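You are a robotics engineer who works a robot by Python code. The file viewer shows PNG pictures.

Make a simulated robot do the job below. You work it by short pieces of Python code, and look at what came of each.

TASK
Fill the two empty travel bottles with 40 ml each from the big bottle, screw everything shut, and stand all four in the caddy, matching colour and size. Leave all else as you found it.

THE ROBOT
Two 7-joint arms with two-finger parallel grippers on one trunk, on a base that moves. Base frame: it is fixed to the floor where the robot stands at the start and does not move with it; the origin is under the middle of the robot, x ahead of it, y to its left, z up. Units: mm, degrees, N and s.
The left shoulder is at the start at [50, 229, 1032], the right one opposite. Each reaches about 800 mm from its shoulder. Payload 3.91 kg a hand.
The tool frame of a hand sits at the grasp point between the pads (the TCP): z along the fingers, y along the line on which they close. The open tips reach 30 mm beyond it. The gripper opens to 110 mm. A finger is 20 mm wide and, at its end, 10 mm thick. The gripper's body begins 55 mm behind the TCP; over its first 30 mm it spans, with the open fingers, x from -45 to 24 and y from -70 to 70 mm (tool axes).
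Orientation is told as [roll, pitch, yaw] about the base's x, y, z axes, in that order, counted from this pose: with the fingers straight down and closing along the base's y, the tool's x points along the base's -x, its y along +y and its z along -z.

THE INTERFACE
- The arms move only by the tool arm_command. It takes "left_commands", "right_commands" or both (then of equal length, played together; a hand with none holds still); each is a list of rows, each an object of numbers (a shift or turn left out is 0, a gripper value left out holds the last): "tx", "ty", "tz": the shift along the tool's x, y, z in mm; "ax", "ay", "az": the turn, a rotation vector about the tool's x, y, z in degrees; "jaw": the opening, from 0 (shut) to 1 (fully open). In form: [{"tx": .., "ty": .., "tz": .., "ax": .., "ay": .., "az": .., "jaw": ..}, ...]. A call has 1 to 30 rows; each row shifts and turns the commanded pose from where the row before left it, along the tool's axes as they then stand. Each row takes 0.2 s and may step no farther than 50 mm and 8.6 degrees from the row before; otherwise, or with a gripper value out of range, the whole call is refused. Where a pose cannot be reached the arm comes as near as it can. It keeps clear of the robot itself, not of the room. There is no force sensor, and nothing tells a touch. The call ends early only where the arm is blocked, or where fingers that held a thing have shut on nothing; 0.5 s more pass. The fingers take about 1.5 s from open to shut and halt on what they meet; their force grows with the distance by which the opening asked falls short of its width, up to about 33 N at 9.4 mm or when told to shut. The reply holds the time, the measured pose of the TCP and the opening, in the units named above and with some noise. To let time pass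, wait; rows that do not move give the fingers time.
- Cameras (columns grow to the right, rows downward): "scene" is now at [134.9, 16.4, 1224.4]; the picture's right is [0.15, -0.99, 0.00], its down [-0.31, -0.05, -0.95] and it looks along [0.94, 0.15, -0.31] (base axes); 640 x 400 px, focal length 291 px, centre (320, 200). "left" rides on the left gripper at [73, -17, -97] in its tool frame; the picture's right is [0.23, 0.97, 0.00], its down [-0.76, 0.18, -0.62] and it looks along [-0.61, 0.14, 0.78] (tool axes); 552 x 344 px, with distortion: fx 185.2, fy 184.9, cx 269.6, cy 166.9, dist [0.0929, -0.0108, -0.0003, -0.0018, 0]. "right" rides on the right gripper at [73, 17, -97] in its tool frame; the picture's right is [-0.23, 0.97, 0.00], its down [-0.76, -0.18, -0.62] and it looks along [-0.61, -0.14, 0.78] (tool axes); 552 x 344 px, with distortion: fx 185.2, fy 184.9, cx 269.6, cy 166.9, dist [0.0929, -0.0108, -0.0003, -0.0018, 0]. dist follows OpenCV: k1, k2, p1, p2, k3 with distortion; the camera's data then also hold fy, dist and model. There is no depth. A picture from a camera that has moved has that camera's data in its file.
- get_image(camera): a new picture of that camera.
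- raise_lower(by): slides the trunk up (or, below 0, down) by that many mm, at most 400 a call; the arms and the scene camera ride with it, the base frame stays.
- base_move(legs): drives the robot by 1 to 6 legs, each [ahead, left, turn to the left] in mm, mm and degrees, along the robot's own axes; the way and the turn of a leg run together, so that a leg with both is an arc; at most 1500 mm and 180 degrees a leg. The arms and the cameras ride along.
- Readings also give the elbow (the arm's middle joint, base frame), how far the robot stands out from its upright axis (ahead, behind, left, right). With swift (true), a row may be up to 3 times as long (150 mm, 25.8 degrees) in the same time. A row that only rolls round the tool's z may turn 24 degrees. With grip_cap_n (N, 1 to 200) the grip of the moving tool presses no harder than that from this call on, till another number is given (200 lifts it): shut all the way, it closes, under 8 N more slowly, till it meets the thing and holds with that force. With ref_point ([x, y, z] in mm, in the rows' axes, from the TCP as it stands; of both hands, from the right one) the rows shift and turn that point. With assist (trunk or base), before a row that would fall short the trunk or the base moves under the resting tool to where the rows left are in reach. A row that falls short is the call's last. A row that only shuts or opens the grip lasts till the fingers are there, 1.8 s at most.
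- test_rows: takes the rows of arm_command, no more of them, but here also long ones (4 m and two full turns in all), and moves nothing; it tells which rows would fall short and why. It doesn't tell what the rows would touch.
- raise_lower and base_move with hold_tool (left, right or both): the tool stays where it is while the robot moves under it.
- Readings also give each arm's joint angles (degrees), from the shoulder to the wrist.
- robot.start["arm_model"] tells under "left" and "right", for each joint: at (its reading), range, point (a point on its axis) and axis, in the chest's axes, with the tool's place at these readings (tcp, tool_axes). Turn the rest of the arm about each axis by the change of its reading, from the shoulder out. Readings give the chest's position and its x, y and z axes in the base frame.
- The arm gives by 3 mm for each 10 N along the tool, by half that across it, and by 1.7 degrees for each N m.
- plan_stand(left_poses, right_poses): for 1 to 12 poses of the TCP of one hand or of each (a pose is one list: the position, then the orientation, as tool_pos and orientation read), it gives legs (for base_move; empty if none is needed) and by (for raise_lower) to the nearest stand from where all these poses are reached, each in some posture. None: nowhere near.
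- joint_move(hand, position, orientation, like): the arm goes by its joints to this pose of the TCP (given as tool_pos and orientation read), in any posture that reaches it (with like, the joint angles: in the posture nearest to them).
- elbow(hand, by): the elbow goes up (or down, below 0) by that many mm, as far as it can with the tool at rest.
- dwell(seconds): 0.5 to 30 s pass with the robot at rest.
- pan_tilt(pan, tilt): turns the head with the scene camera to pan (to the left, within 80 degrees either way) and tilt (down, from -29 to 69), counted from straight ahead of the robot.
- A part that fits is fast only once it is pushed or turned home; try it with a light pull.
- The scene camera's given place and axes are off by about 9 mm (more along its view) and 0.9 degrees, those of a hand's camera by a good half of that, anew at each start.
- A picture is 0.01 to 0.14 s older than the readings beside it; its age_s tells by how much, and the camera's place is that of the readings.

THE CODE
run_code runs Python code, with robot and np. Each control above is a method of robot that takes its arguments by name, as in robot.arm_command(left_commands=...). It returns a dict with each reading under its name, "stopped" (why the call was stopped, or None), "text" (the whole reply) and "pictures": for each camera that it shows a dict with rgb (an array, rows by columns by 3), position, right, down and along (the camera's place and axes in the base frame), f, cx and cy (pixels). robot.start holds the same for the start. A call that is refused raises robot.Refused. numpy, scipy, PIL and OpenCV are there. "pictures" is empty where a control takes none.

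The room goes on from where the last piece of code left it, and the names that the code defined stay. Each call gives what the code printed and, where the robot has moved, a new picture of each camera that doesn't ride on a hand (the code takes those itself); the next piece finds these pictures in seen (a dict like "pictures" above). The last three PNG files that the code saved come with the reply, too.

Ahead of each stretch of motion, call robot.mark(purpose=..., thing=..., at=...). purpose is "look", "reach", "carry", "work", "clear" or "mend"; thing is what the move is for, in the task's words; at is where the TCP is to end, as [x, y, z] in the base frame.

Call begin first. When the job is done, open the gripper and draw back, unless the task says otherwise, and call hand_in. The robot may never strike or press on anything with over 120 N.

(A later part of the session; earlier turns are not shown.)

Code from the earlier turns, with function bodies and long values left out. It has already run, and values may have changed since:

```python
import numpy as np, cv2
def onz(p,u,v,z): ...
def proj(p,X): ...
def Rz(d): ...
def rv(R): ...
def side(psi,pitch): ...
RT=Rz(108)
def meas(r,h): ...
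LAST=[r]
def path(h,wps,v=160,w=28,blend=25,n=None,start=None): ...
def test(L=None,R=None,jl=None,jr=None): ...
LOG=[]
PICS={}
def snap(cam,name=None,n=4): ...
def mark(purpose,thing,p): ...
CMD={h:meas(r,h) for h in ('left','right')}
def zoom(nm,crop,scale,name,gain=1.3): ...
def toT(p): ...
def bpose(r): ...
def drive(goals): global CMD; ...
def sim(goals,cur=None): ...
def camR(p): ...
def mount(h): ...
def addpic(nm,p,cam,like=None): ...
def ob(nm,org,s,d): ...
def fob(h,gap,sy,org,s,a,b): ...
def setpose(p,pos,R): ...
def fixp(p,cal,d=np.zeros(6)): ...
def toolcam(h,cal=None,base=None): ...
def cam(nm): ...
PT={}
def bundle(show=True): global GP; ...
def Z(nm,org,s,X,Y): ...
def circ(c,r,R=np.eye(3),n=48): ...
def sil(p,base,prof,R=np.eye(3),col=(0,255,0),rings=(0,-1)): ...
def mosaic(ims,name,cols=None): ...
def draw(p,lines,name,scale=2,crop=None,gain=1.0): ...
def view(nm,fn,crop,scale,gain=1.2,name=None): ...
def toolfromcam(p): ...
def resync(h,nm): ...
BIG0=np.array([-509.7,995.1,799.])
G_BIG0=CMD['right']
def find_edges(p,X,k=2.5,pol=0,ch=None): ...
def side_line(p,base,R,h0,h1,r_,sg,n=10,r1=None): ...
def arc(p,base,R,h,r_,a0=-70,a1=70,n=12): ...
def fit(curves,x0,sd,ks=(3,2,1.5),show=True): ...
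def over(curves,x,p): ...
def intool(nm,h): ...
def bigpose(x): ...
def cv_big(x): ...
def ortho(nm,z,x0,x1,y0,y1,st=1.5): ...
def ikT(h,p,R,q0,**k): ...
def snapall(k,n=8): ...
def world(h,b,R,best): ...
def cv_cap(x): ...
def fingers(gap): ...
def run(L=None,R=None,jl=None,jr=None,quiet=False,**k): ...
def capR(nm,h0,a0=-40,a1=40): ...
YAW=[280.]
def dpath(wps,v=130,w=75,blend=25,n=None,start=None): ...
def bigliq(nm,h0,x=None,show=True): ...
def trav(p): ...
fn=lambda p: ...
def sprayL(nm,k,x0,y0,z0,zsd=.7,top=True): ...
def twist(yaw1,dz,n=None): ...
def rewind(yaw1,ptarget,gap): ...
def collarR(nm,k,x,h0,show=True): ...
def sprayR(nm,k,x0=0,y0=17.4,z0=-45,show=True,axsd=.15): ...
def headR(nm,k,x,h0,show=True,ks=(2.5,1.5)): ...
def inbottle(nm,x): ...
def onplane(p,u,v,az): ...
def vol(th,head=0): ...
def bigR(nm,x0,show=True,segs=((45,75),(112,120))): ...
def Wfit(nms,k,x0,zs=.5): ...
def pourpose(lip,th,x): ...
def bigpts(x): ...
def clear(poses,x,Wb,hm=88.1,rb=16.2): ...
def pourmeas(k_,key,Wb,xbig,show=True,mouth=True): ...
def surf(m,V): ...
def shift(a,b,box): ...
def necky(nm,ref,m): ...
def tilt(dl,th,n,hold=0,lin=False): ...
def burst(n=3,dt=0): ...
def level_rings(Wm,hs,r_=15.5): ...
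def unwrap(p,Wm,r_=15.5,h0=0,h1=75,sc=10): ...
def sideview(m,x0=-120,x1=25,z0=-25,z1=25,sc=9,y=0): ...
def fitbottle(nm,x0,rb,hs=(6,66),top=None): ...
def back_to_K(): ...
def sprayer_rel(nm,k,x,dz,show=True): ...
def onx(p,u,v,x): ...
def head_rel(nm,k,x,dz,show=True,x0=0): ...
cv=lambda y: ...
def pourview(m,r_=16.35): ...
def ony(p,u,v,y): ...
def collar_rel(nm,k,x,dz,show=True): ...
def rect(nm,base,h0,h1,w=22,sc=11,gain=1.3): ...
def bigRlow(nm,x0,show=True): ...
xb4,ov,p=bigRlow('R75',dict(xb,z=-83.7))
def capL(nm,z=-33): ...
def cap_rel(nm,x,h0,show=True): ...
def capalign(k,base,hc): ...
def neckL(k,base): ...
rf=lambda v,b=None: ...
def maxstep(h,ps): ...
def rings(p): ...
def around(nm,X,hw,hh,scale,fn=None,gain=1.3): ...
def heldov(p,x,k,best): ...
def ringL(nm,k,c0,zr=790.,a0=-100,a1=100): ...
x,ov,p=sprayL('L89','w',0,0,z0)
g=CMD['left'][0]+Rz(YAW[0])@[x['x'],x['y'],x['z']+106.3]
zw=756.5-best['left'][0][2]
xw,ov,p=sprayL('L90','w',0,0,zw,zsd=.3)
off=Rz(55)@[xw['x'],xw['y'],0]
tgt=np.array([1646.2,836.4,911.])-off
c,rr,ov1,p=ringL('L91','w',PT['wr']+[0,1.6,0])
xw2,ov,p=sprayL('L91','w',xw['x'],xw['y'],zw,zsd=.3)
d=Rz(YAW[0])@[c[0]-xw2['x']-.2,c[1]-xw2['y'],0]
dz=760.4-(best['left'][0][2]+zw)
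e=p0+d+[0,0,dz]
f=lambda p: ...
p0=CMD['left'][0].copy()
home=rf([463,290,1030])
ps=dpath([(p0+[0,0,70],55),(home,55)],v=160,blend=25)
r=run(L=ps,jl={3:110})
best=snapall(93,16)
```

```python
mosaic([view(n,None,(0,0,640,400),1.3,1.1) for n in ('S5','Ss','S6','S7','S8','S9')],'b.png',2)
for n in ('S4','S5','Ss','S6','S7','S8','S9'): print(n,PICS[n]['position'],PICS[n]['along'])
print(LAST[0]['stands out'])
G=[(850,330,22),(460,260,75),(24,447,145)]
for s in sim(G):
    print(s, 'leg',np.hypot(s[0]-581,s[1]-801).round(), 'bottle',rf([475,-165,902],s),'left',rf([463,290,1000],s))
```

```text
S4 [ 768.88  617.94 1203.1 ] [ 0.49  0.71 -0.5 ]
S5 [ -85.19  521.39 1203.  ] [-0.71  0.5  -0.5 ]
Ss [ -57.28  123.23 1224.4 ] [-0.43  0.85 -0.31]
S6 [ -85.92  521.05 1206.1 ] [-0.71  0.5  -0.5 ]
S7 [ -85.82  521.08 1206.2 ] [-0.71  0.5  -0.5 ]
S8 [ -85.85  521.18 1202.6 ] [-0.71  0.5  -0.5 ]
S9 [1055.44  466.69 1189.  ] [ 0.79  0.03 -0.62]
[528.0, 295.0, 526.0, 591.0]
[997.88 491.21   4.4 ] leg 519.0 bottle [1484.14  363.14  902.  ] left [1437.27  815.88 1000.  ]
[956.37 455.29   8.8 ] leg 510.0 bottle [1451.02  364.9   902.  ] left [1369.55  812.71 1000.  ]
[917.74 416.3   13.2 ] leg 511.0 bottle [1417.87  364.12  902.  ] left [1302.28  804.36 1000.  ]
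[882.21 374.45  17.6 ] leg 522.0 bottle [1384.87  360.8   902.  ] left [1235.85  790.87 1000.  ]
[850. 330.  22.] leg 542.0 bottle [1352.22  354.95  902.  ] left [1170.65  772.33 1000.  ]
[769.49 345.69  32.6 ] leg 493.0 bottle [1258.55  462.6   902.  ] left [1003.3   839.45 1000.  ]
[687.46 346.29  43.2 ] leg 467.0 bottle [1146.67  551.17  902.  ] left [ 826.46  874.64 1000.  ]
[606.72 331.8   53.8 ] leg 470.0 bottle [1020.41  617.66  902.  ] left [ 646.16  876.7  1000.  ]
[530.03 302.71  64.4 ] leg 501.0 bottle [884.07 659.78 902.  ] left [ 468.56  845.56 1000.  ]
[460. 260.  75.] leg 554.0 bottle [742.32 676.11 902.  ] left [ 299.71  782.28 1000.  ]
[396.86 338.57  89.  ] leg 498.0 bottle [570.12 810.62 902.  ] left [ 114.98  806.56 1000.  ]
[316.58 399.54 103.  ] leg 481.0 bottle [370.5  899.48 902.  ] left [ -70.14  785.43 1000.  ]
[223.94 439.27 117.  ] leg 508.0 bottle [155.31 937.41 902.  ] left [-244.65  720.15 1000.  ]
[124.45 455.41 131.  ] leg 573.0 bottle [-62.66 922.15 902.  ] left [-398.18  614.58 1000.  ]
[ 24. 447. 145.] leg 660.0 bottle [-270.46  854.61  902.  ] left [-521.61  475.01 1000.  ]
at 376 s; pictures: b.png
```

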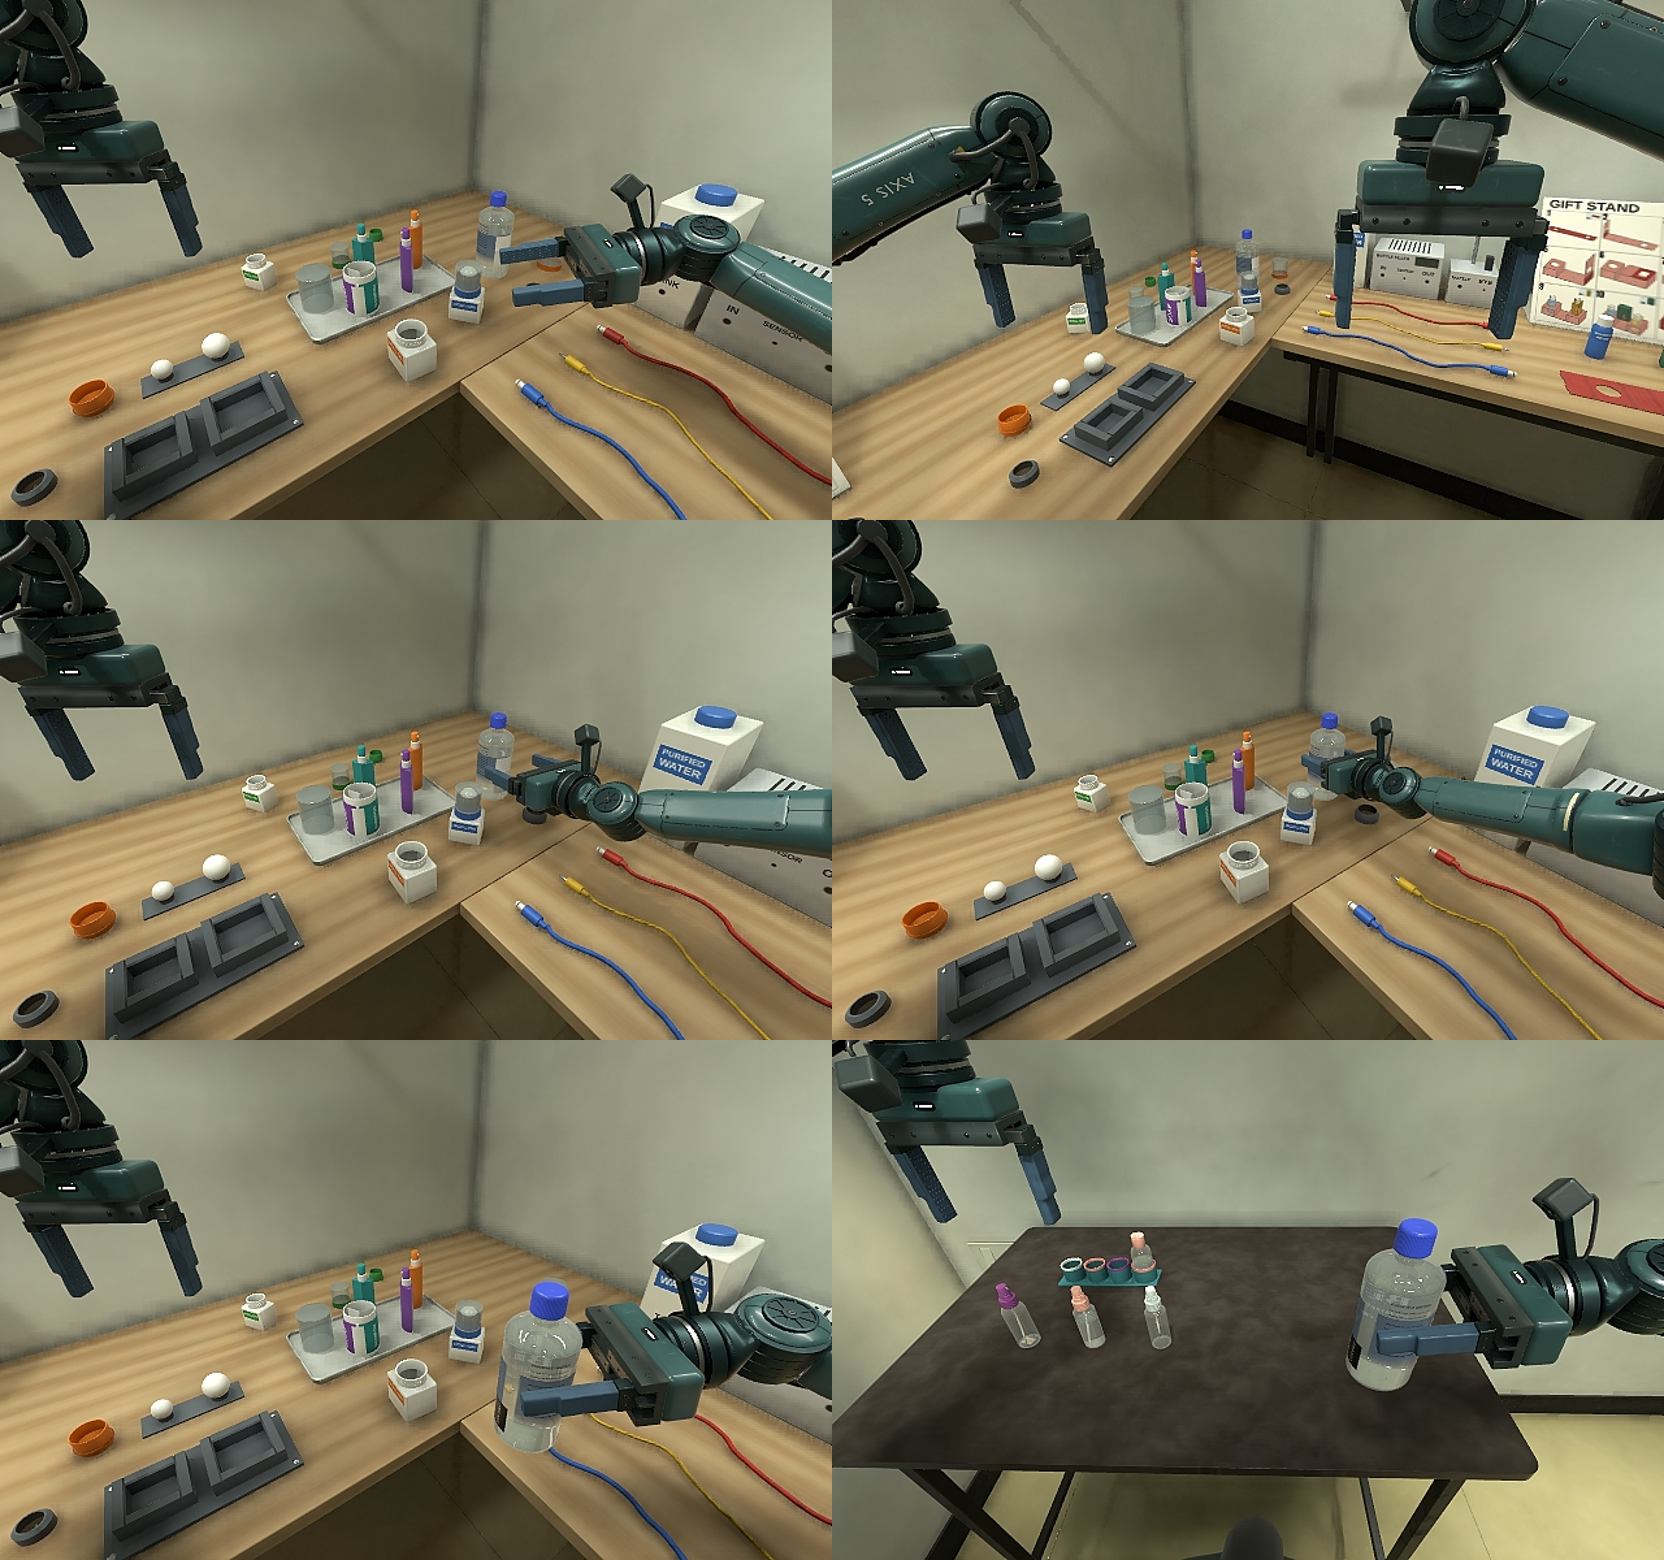

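```python
p=cam('Ss')
def px(X,Y): return ((X-832)/1.3,Y/1.3)
b=onz(p,*px(1596,353),800);print('blue',b)
for z in (880,900,920): print(z,proj(p,np.array([[b[0],b[1],z]]))*1.3+[832,0])
b=onz(p,*px(1527,323),800);print('card',b,onz(p,*px(1660,341),800))
for z in (1000,1050,1100): print(z,proj(p,np.array([[b[0],b[1]+40,z]]))*1.3+[832,0])
for i in range(4):
    l=LOG[i][0];el=RT@np.array(l['right_elbow']);bp=bpose(l);print(i,el,Rz(-bp[2])@(el-np.r_[bp[:2],0]),l['right_joint angles'])
G=[(800,290,35),(330,190,135),(26,445,145)]
for s in sim(G):
    print(s.round(), 'leg',np.hypot(s[0]-581,s[1]-801).round(), 'bottle',rf([475,-165,902],s).round(),'elbow',rf([140,-529,1008],s).round(),'left',rf([463,290,1000],s).round())
mosaic([view('Ss',None,(440,120,640,340),4,1.1),view('Rs',None,(0,0,552,344),2,1.2)],'a.png')
```

```text
blue [265.28 988.66 800.  ]
880 [[1608.31  316.51]]
900 [[1611.54  306.96]]
920 [[1614.82  297.23]]
card [ 164.44 1073.59  800.  ] [ 394.39 1101.62  800.  ]
1000 [[1545.34  233.39]]
1050 [[1551.12  210.75]]
1100 [[1557.14  187.16]]
0 [1143.48  -62.82  950.7 ] [ 233.47 -465.7   950.7 ] [63.4, 53.4, -59.2, 90.8, 147.2, -59.8, 106.6]
1 [  31.47  958.43 1048.5 ] [ 288.92 -424.69 1048.5 ] [95.3, 42.8, -118.2, 86.7, 146.4, 21.4, 134.4]
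2 [ -30.37  936.13 1011.8 ] [ 326.97 -371.09 1011.8 ] [86.0, 30.6, -107.6, 64.8, 139.0, 12.5, 138.7]
3 [186.56 959.72 988.3 ] [ 162.3  -514.26  988.3 ] [64.9, 70.9, -65.8, 120.8, 154.1, -44.3, 106.9]
[983. 490.   7.] leg 508.0 bottle [1474.  384.  902.] elbow [1186.  -18. 1008.] left [1407.  834. 1000.]
[928. 449.  14.] leg 495.0 bottle [1429.  403.  902.] elbow [1192.  -31. 1008.] left [1307.  842. 1000.]
[879. 401.  21.] leg 499.0 bottle [1382.  417.  902.] elbow [1199.  -43. 1008.] left [1207.  838. 1000.]
[836. 348.  28.] leg 520.0 bottle [1333.  425.  902.] elbow [1208.  -53. 1008.] left [1109.  821. 1000.]
[800. 290.  35.] leg 556.0 bottle [1284.  427.  902.] elbow [1218.  -63. 1008.] left [1013.  793. 1000.]
[704. 341.  55.] leg 476.0 bottle [1111.  636.  902.] elbow [1217.  152. 1008.] left [ 732.  887. 1000.]
[596. 356.  75.] leg 445.0 bottle [878. 772. 902.] elbow [1143.  355. 1008.] left [ 436.  879. 1000.]
[489. 334.  95.] leg 476.0 bottle [612. 821. 902.] elbow [1004.  519. 1008.] left [ 160.  770. 1000.]
[397. 276. 115.] leg 556.0 bottle [346. 776. 902.] elbow [ 817.  626. 1008.] left [ -61.  573. 1000.]
[330. 190. 135.] leg 661.0 bottle [111. 643. 902.] elbow [ 605.  663. 1008.] left [-202.  312. 1000.]
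[273. 245. 137.] leg 636.0 bottle [ 38. 690. 902.] elbow [ 531.  728. 1008.] left [-264.  349. 1000.]
[214. 298. 139.] leg 623.0 bottle [-36. 734. 902.] elbow [ 455.  789. 1008.] left [-326.  383. 1000.]
[153. 349. 141.] leg 622.0 bottle [-112.  777.  902.] elbow [ 377.  849. 1008.] left [-389.  415. 1000.]
[ 90. 398. 143.] leg 635.0 bottle [-190.  816.  902.] elbow [ 297.  905. 1008.] left [-454.  445. 1000.]
[ 26. 445. 145.] leg 659.0 bottle [-268.  853.  902.] elbow [ 215.  959. 1008.] left [-520.  473. 1000.]
at 376 s; pictures: a.png
```

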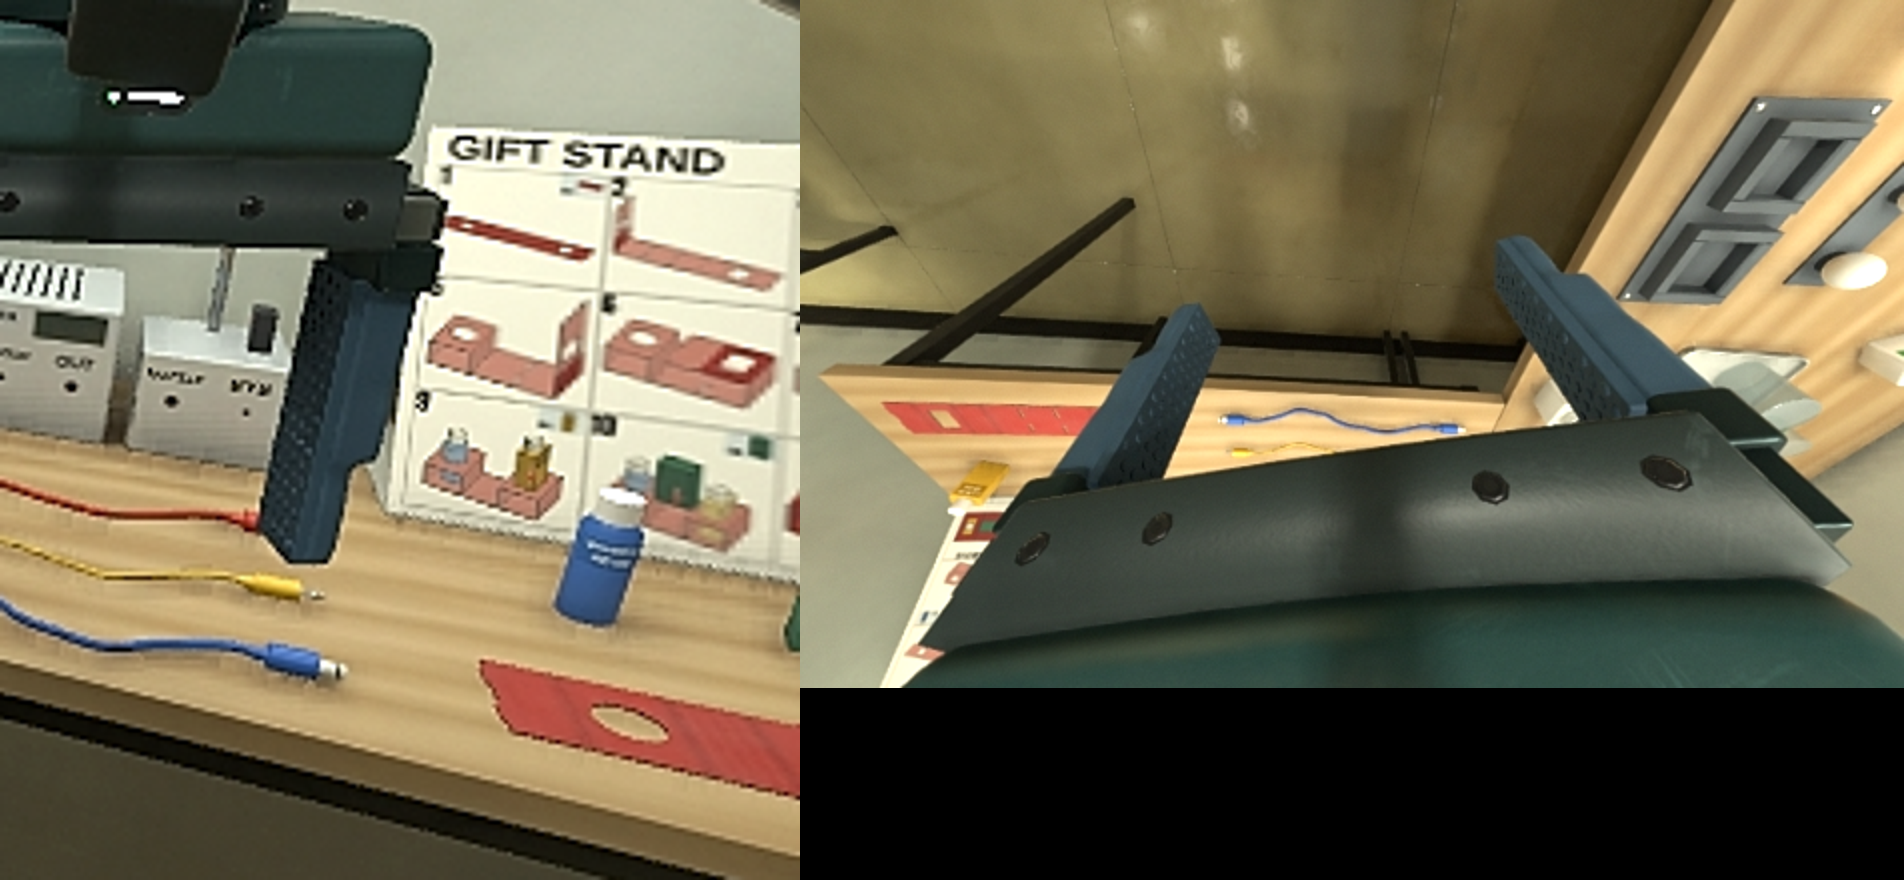

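```python
mark('carry','big bottle',[-499,993.4,882])
r=drive([(800,280,35),(330,180,135),(20,438,145.5)])
best=snapall(94)
print(xb4,G_BIG0,BIG0)
f=lambda p:sil(p,BIG0,[(0,31.9),(122,31.9)])
mosaic([view('S94',f,(200,20,640,300),3,1.2),view('R94',f,(0,0,552,344),2.4,1.2)],'a.png',1)
```

```text
t 385.1 None leg 2 base [ 23.88 454.   143.5 ]
left pos [-523.66  494.9  1030.9 ] err [0. 0. 0.] rot err [0. 0. 0.] gap 110.2 q [118.3, 52.1, -95.6, 90.0, -72.2, 106.7, -85.4] elbow [-439.98  224.42 1128.1 ]
right pos [-250.55  871.43  986.3 ] err [0. 0. 0.] rot err [0. 0. 0.] gap 63.5 q [71.7, 76.1, -72.2, 122.7, 123.5, -15.7, 142.3] elbow [ 224.91  958.51 1010.  ]
right best-cmd [ 0.5  -0.73  0.13] [-0.06  0.03  0.03]
left best-cmd [-0.71 -0.07 -0.27] [0.08 0.02 0.04]
{'x': 0.13886593873290393, 'y': 9.009850917414095, 'z': -83.10640697090935, 'ax': -0.24569848332253147, 'ay': -0.30205643521925996, 'hc': 144.62236584165223, 'rc': 14.172025764843651, 'rc1': 13.87722862648822, 'rb': 31.873648283745005} (array([-499.  ,  993.39,  880.74]), array([[-0.17,  0.17, -0.97],
       [ 0.03,  0.98,  0.17],
       [ 0.98,  0.  , -0.17]])) [-509.7  995.1  799. ]
at 385 s; pictures: scene, a.png
```

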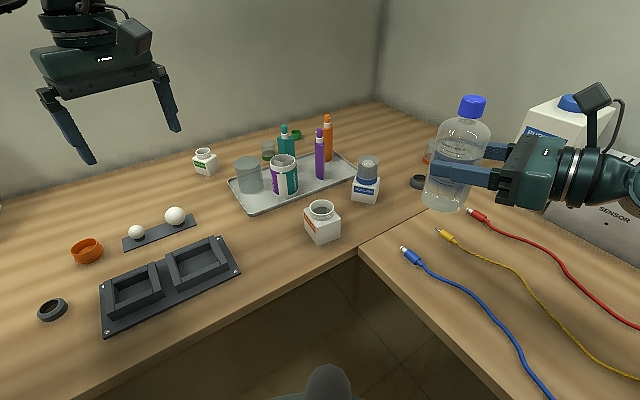

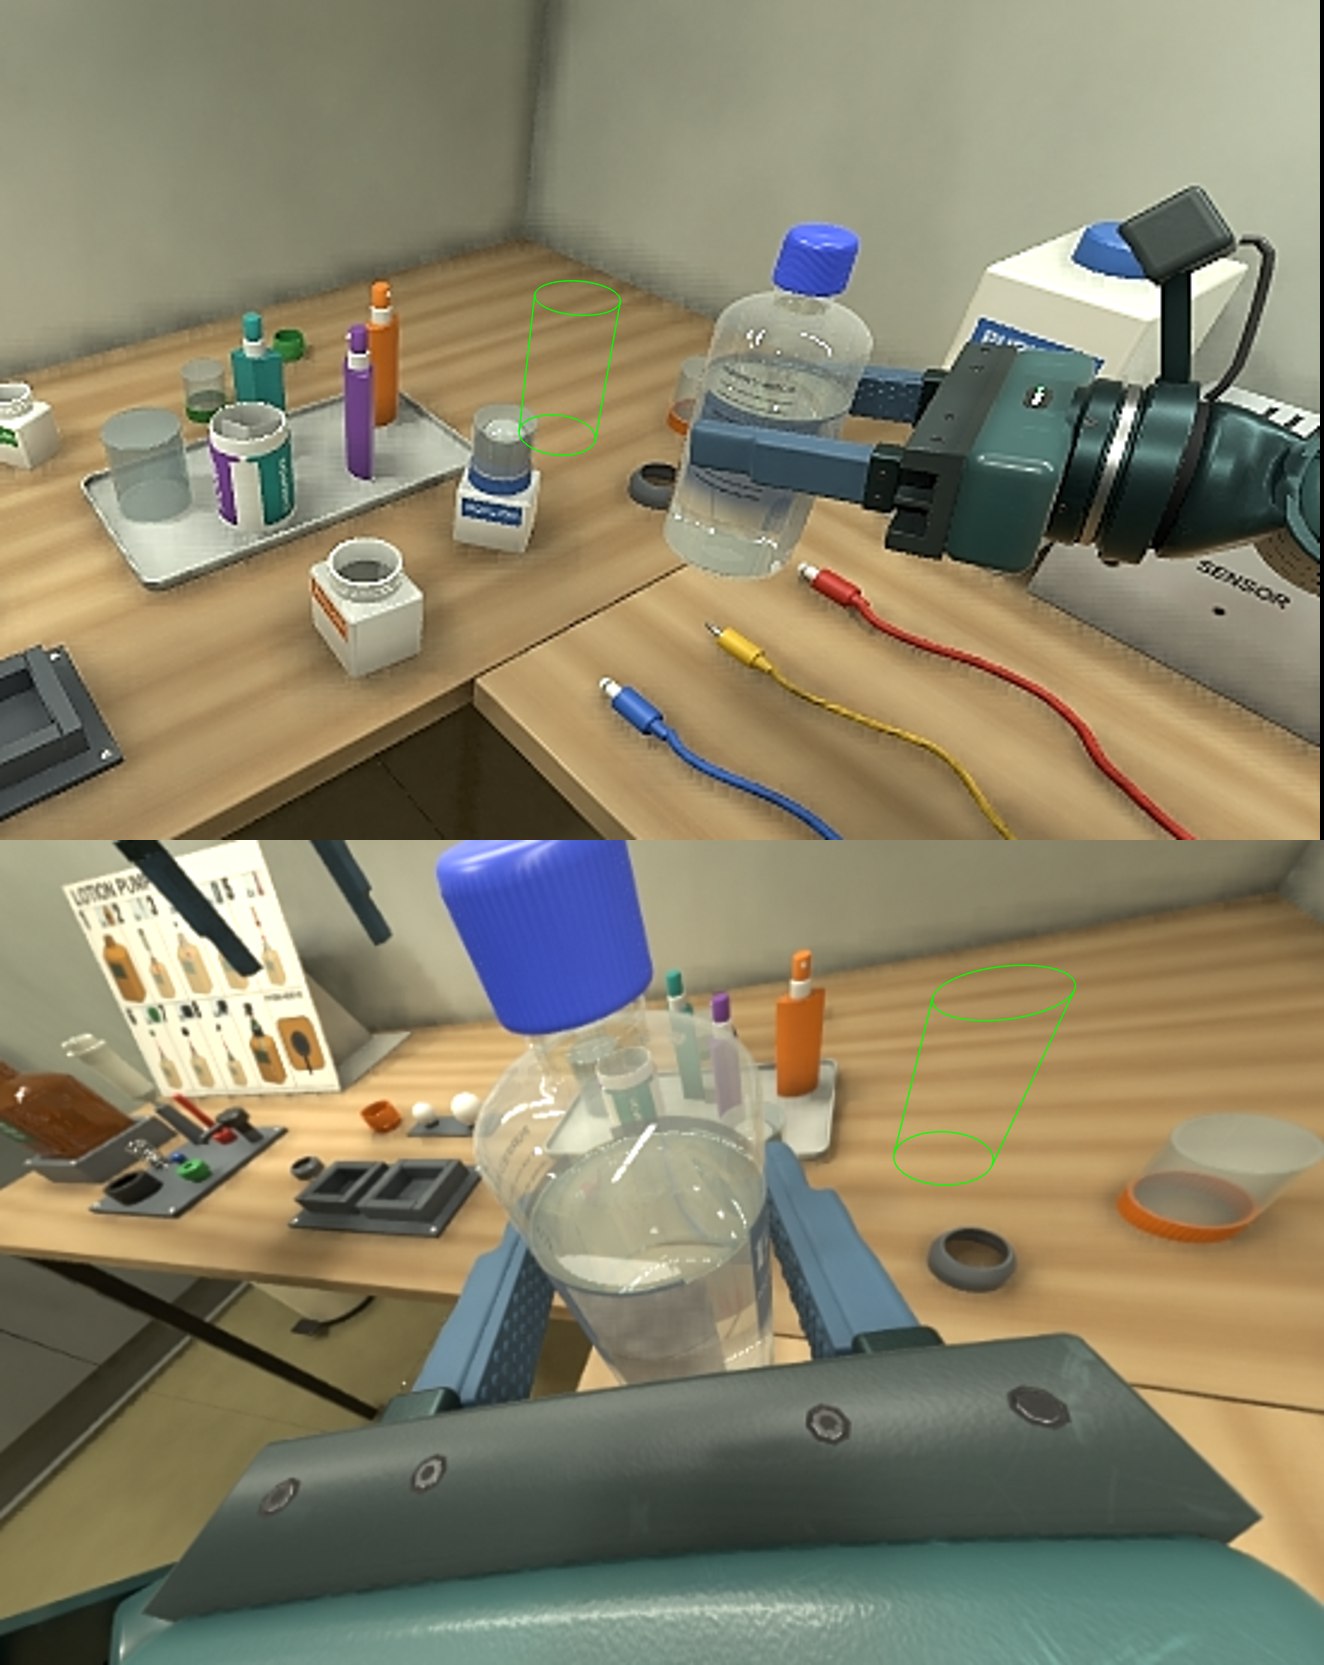

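```python
mosaic([view(n,None,(150,0,400,260),3,1.2) for n in ('R7','R94')],'a.png')
bp=bpose(LAST[0]);C=np.r_[bp[:2],LAST[0]['chest position'][2]];HD=Rz(bp[2])
print('first grasp measured',meas(LOG[2][0],'right')[0],toolfromcam(PICS['R7'])[0])
for n in ('R7','R8','R94'):
    x_,_,_=(lambda nm:(fit(lambda x:[(intool(nm,'right'),side_line(intool(nm,'right'),*bigpose(x),h0,h1,r_,s),0,1) for s in (1,-1) for h0,h1,r_ in ((15,55,31.87),(95,120,31.87),(146.5,156,14.1))]+[(intool(nm,'right'),arc(intool(nm,'right'),*bigpose(x),144.62,14.17,-80,80,20),0,1)],dict(xb4),dict(x=2,y=3,z=2,ax=.5,ay=.5),ks=(5,2,1.2)),0,0))(n)
Rg=side(170,10);bb,_=bigpose(xb4);Gf=BIG0-Rg@bb;print(Gf)
resync('right','R94')
psR=path('right',[([-400,972,985],side(180,10)),(Gf+[2,0,60],Rg),(Gf+[0,0,8],Rg)],v=130,w=25,blend=35)
print(maxstep('right',psR));test(R=psR)
q=np.array(LAST[0]['right_joint angles'])
for a,b_ in psR:
    q,e_,el=ikT('right',a,b_,q);print(a.round(),q.round(),e_,'elbow',el.round(),'wrist',(a-b_[:,2]*190).round())
```

```text
first grasp measured [-500.43  993.59  879.7 ] [-499.18  992.28  880.68]
x=0.06(0.04), y=9.18(0.11), z=-81.89(0.08), ax=-0.41(0.15), ay=-0.20(0.04)
  res 10:-0.04/0.32 9:0.12/0.39 10:-0.06/0.16 5:-0.17/0.60 10:0.05/0.22 10:-0.01/0.16 20:0.05/0.16
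x=0.06(0.04), y=9.07(0.10), z=-81.73(0.08), ax=-0.20(0.13), ay=-0.13(0.04)
  res 10:-0.05/0.29 9:0.13/0.23 8:-0.22/0.32 9:0.14/0.35 10:-0.08/0.12 9:0.22/0.36 20:0.00/0.10
x=-0.03(0.04), y=10.93(0.10), z=-83.00(0.08), ax=0.10(0.12), ay=-0.02(0.04)
  res 10:-0.13/0.38 9:0.33/0.37 10:-0.11/0.16 9:0.01/0.34 8:0.07/0.09 10:0.03/0.13 20:0.00/0.07
[-501.28  993.03  882.1 ]
(np.float64(33.940690502908275), np.float64(3.4558281147207164))
every row is in reach
[-253.  873.  986.] [ 73.  76. -73. 123. 122. -15. 144.] 0.0 elbow [ 224.  960. 1010.] wrist [ -76.  931. 1020.]
[-263.  879.  986.] [ 75.  75. -75. 121. 118. -14. 148.] 0.0 elbow [ 215.  963. 1011.] wrist [ -84.  934. 1020.]
[-282.  892.  986.] [ 79.  72. -79. 118. 111. -13. 155.] 0.0 elbow [ 199.  968. 1013.] wrist [-101.  939. 1020.]
[-308.  910.  986.] [ 83.  67. -84. 113. 100. -11. 167.] 0.0 elbow [ 175.  973. 1018.] wrist [-125.  947. 1019.]
[-336.  929.  986.] [ 105.   61. -111.  107.  103.   -0.  172.] 0.1 elbow [ 145.  975. 1069.] wrist [-151.  954. 1019.]
[-364.  948.  985.] [ 112.   54. -122.  101.  113.    6.  168.] 0.0 elbow [ 112.  972. 1097.] wrist [-178.  962. 1018.]
[-393.  965.  983.] [ 114.   47. -127.   95.  119.   10.  167.] 0.0 elbow [  80.  966. 1112.] wrist [-206.  968. 1016.]
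[-422.  976.  975.] [ 113.   40. -130.   88.  125.   13.  165.] 0.0 elbow [  44.  957. 1118.] wrist [-235.  969. 1008.]
[-453.  983.  962.] [ 111.   33. -132.   81.  131.   16.  164.] 0.0 elbow [   8.  945. 1117.] wrist [-267.  966.  995.]
[-483.  990.  949.] [ 108.   26. -134.   73.  137.   18.  164.] 0.0 elbow [ -27.  930. 1109.] wrist [-298.  962.  982.]
[-499.  993.  927.] [ 105.   23. -134.   68.  138.   19.  164.] 0.0 elbow [ -47.  923. 1093.] wrist [-314.  960.  960.]
[-501.  993.  906.] [ 101.   22. -133.   66.  135.   20.  165.] 0.0 elbow [ -52.  923. 1076.] wrist [-316.  961.  939.]
[-501.  993.  894.] [ 100.   22. -133.   65.  134.   20.  166.] 0.0 elbow [ -54.  923. 1068.] wrist [-317.  961.  927.]
[-501.  993.  890.] [  99.   22. -132.   65.  133.   21.  166.] 0.0 elbow [ -55.  923. 1065.] wrist [-317.  961.  923.]
at 385 s; pictures: scene, a.png
```

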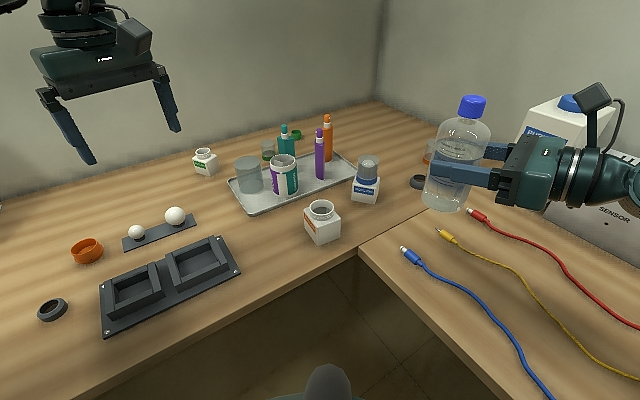

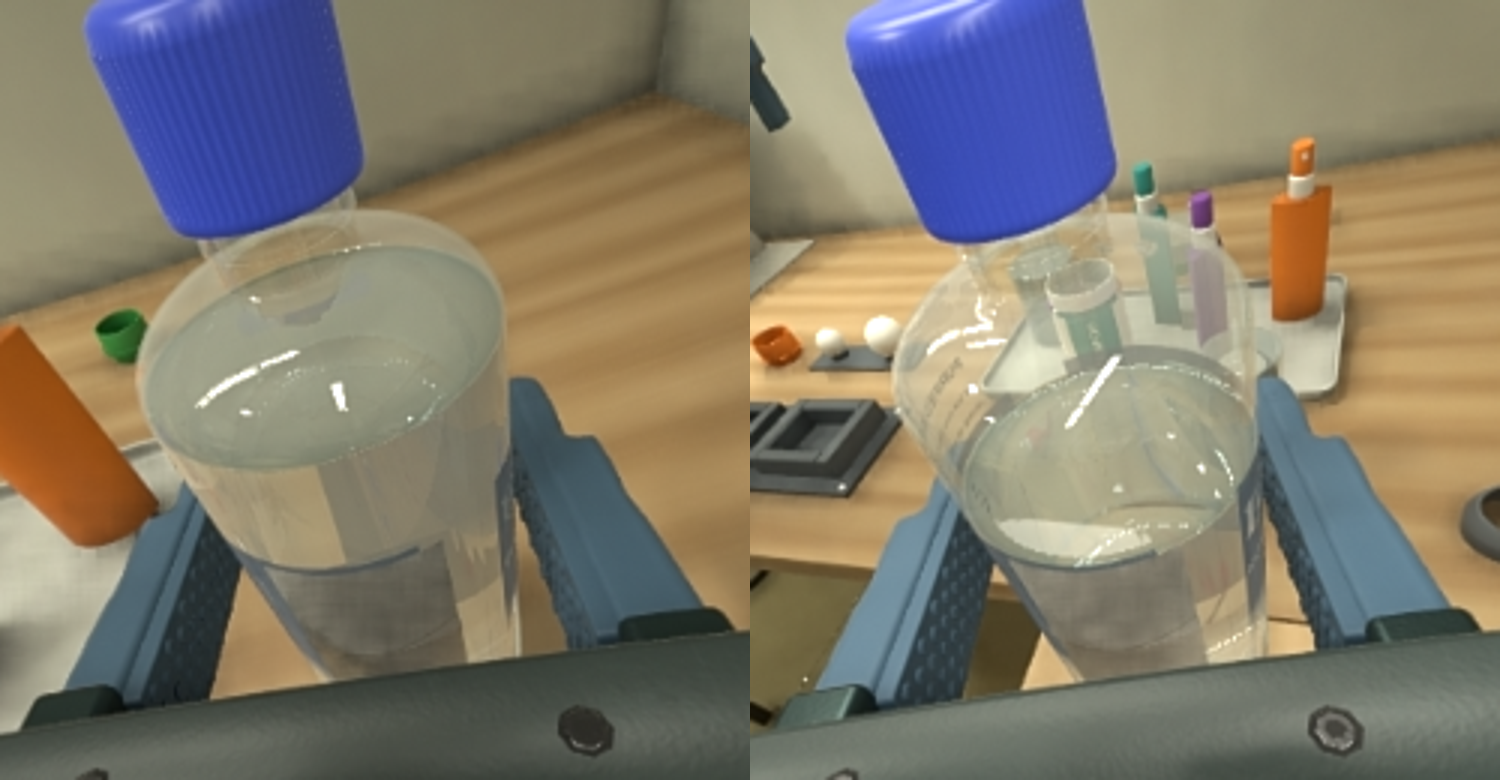

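```python
bb,_=bigpose(x_);Gf=np.r_[BIG0[:2],798.0]-Rg@bb;print(Gf)
mark('carry','big bottle',Gf)
psR=path('right',[([-400,972,985],side(180,10)),(Gf+[2,0,62],Rg),(Gf,Rg)],v=105,w=22,blend=32)
test(R=psR)
r=run(R=psR)
best=snapall(95)
print(world('right',*bigpose(x_),best)[0])
f=lambda p:sil(p,BIG0,[(0,31.9),(122,31.9)])
mosaic([view('S95',f,(300,60,560,260),4,1.2),view('R95',None,(0,0,552,344),1.9,1.2)],'a.png',1)
```

```text
[-498.79  993.18  881.  ]
every row is in reach
t 389.0
right pos [-500.14  993.68  881.5 ] err [-1.35  0.51  0.5 ] rot err [ 0.   0.2 -0.1] gap 63.5 q [90.0, 26.2, -115.0, 63.7, 136.2, 14.7, 147.9] elbow [ -39.41  936.14 1026.  ]
right best-cmd [-1.25  0.64  1.17] [ 0.03  0.13 -0.05]
left best-cmd [-1.57  1.57 -0.45] [0.12 0.05 0.06]
[-511.14  995.8   799.2 ]
at 389 s; pictures: scene, a.png
```

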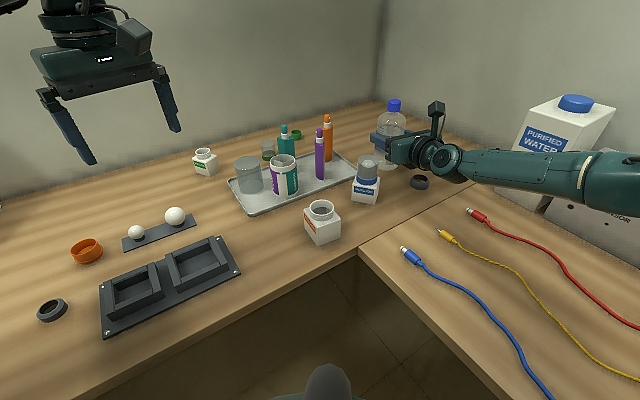

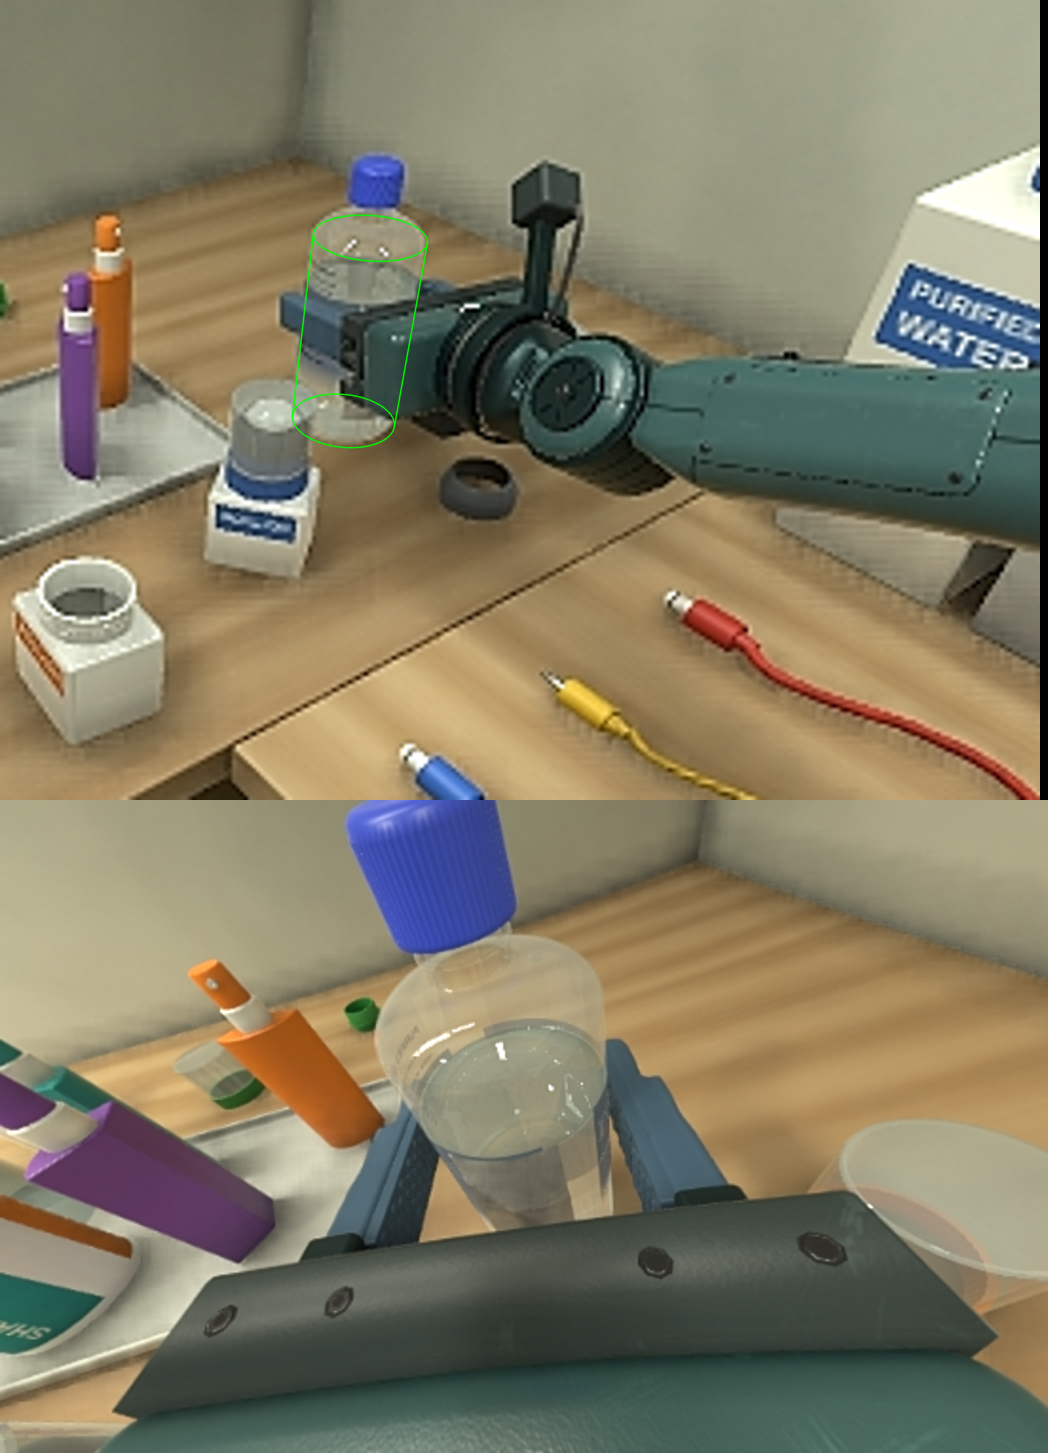

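```python
p0=CMD['right'][0].copy();e=np.array([-345,955,975.])
mark('clear','big bottle',e)
r=run(R=[CMD['right']],jr={0:96},quiet=True)
psR=path('right',[(p0-Rg[:,2]*78+[0,0,4],Rg),(e,side(176,10))],v=110,w=22,blend=25)
test(R=psR)
r=run(R=psR,jr={5:110})
best=snapall(96)
f=lambda p:sil(p,BIG0,[(0,31.9),(122,31.9)])
mosaic([around('S5',BIG0+[0,0,70],110,75,4,None,1.15),around('S96',BIG0+[0,0,70],110,75,4,None,1.15),view('R96',f,(0,0,552,344),1.6,1.2),view('R6',f,(0,0,552,344),1.6,1.2)],'a.png',2)
```

```text
every row is in reach
t 391.8
right pos [-343.46  955.11  974.4 ] err [ 1.54  0.11 -0.6 ] rot err [0.1  0.19 0.01] gap 109.8 q [117.6, 54.3, -130.6, 107.7, 150.5, 16.8, 133.4] elbow [ 123.36  965.26 1111.3 ]
right best-cmd [ 1.52 -0.78 -0.18] [0.06 0.23 0.02]
left best-cmd [-1.58  1.65 -0.57] [0.12 0.04 0.06]
at 392 s; pictures: scene, a.png
```

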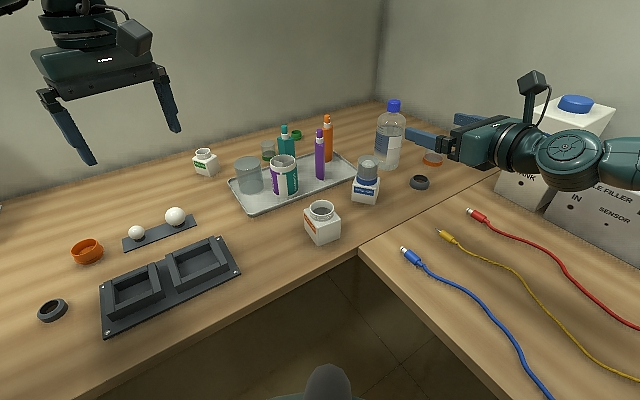

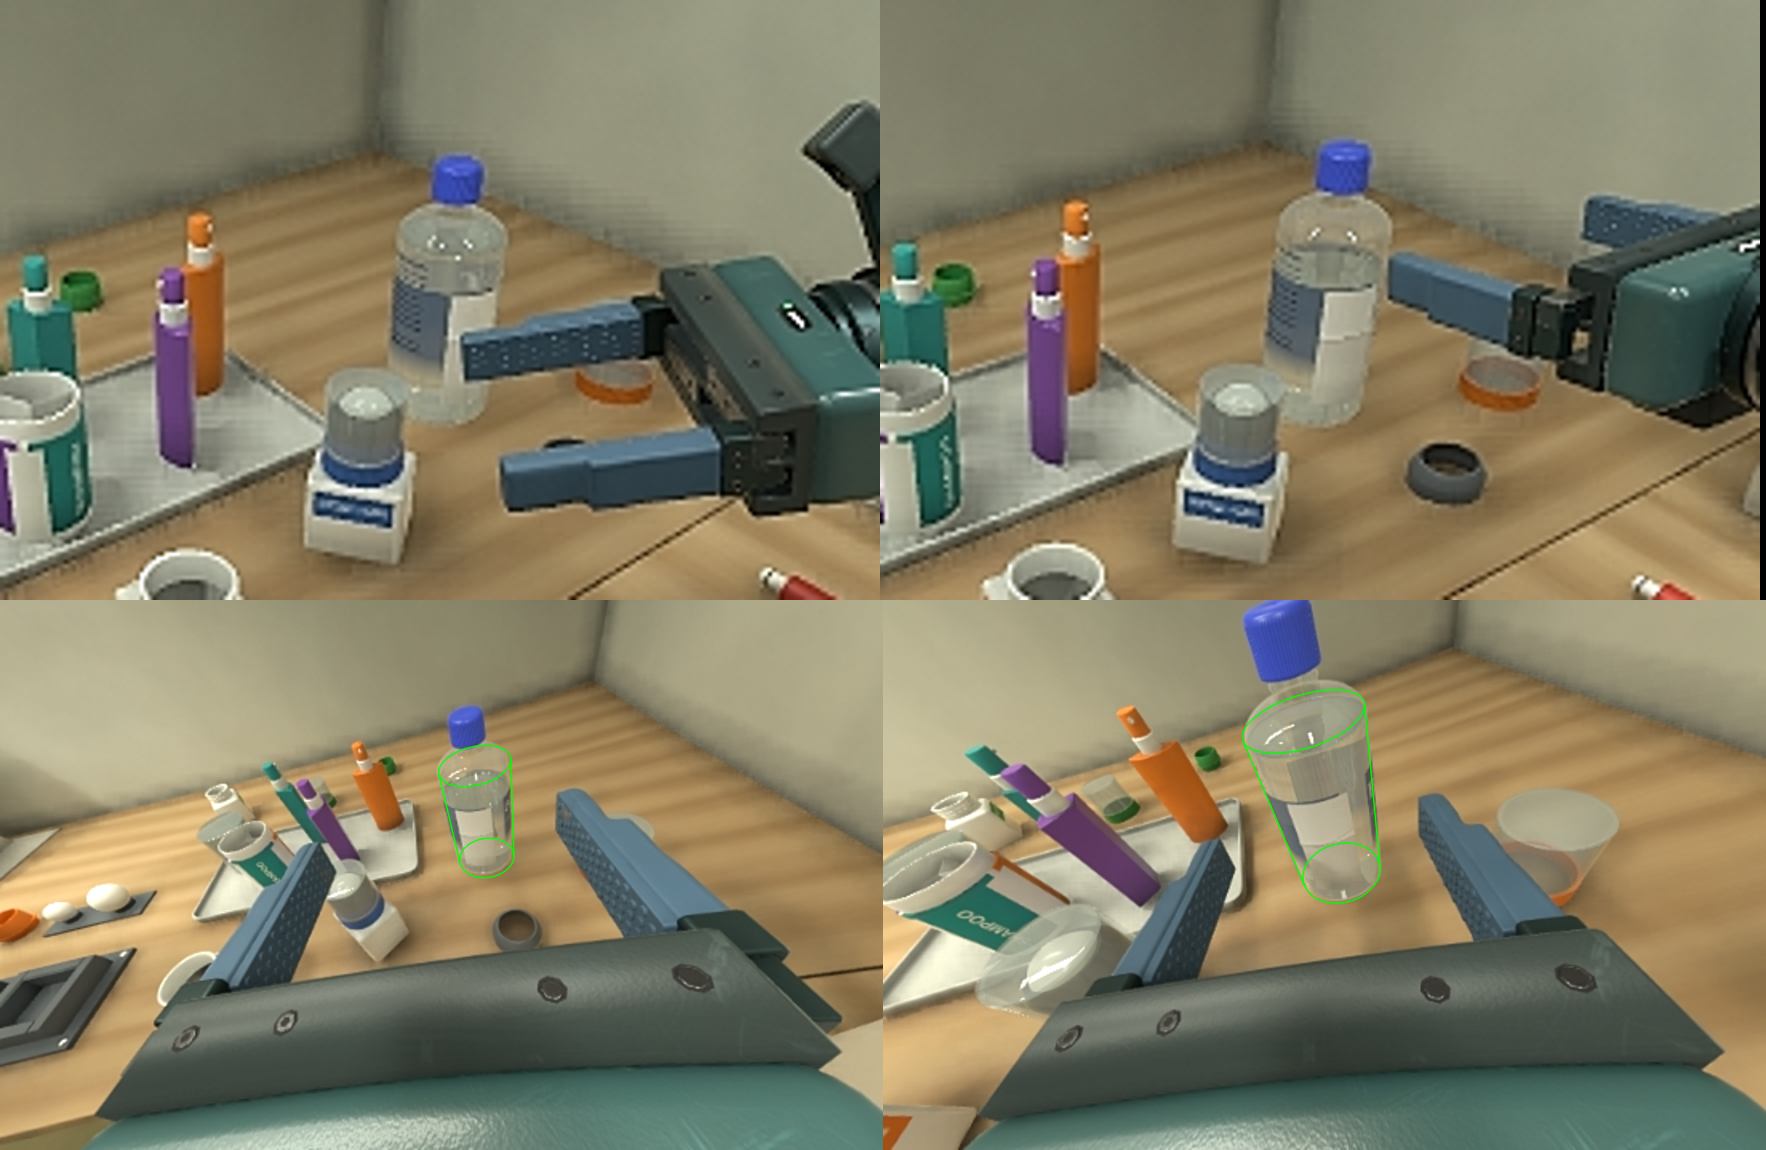

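Request:
hand_in()

```text
Handed in.
```

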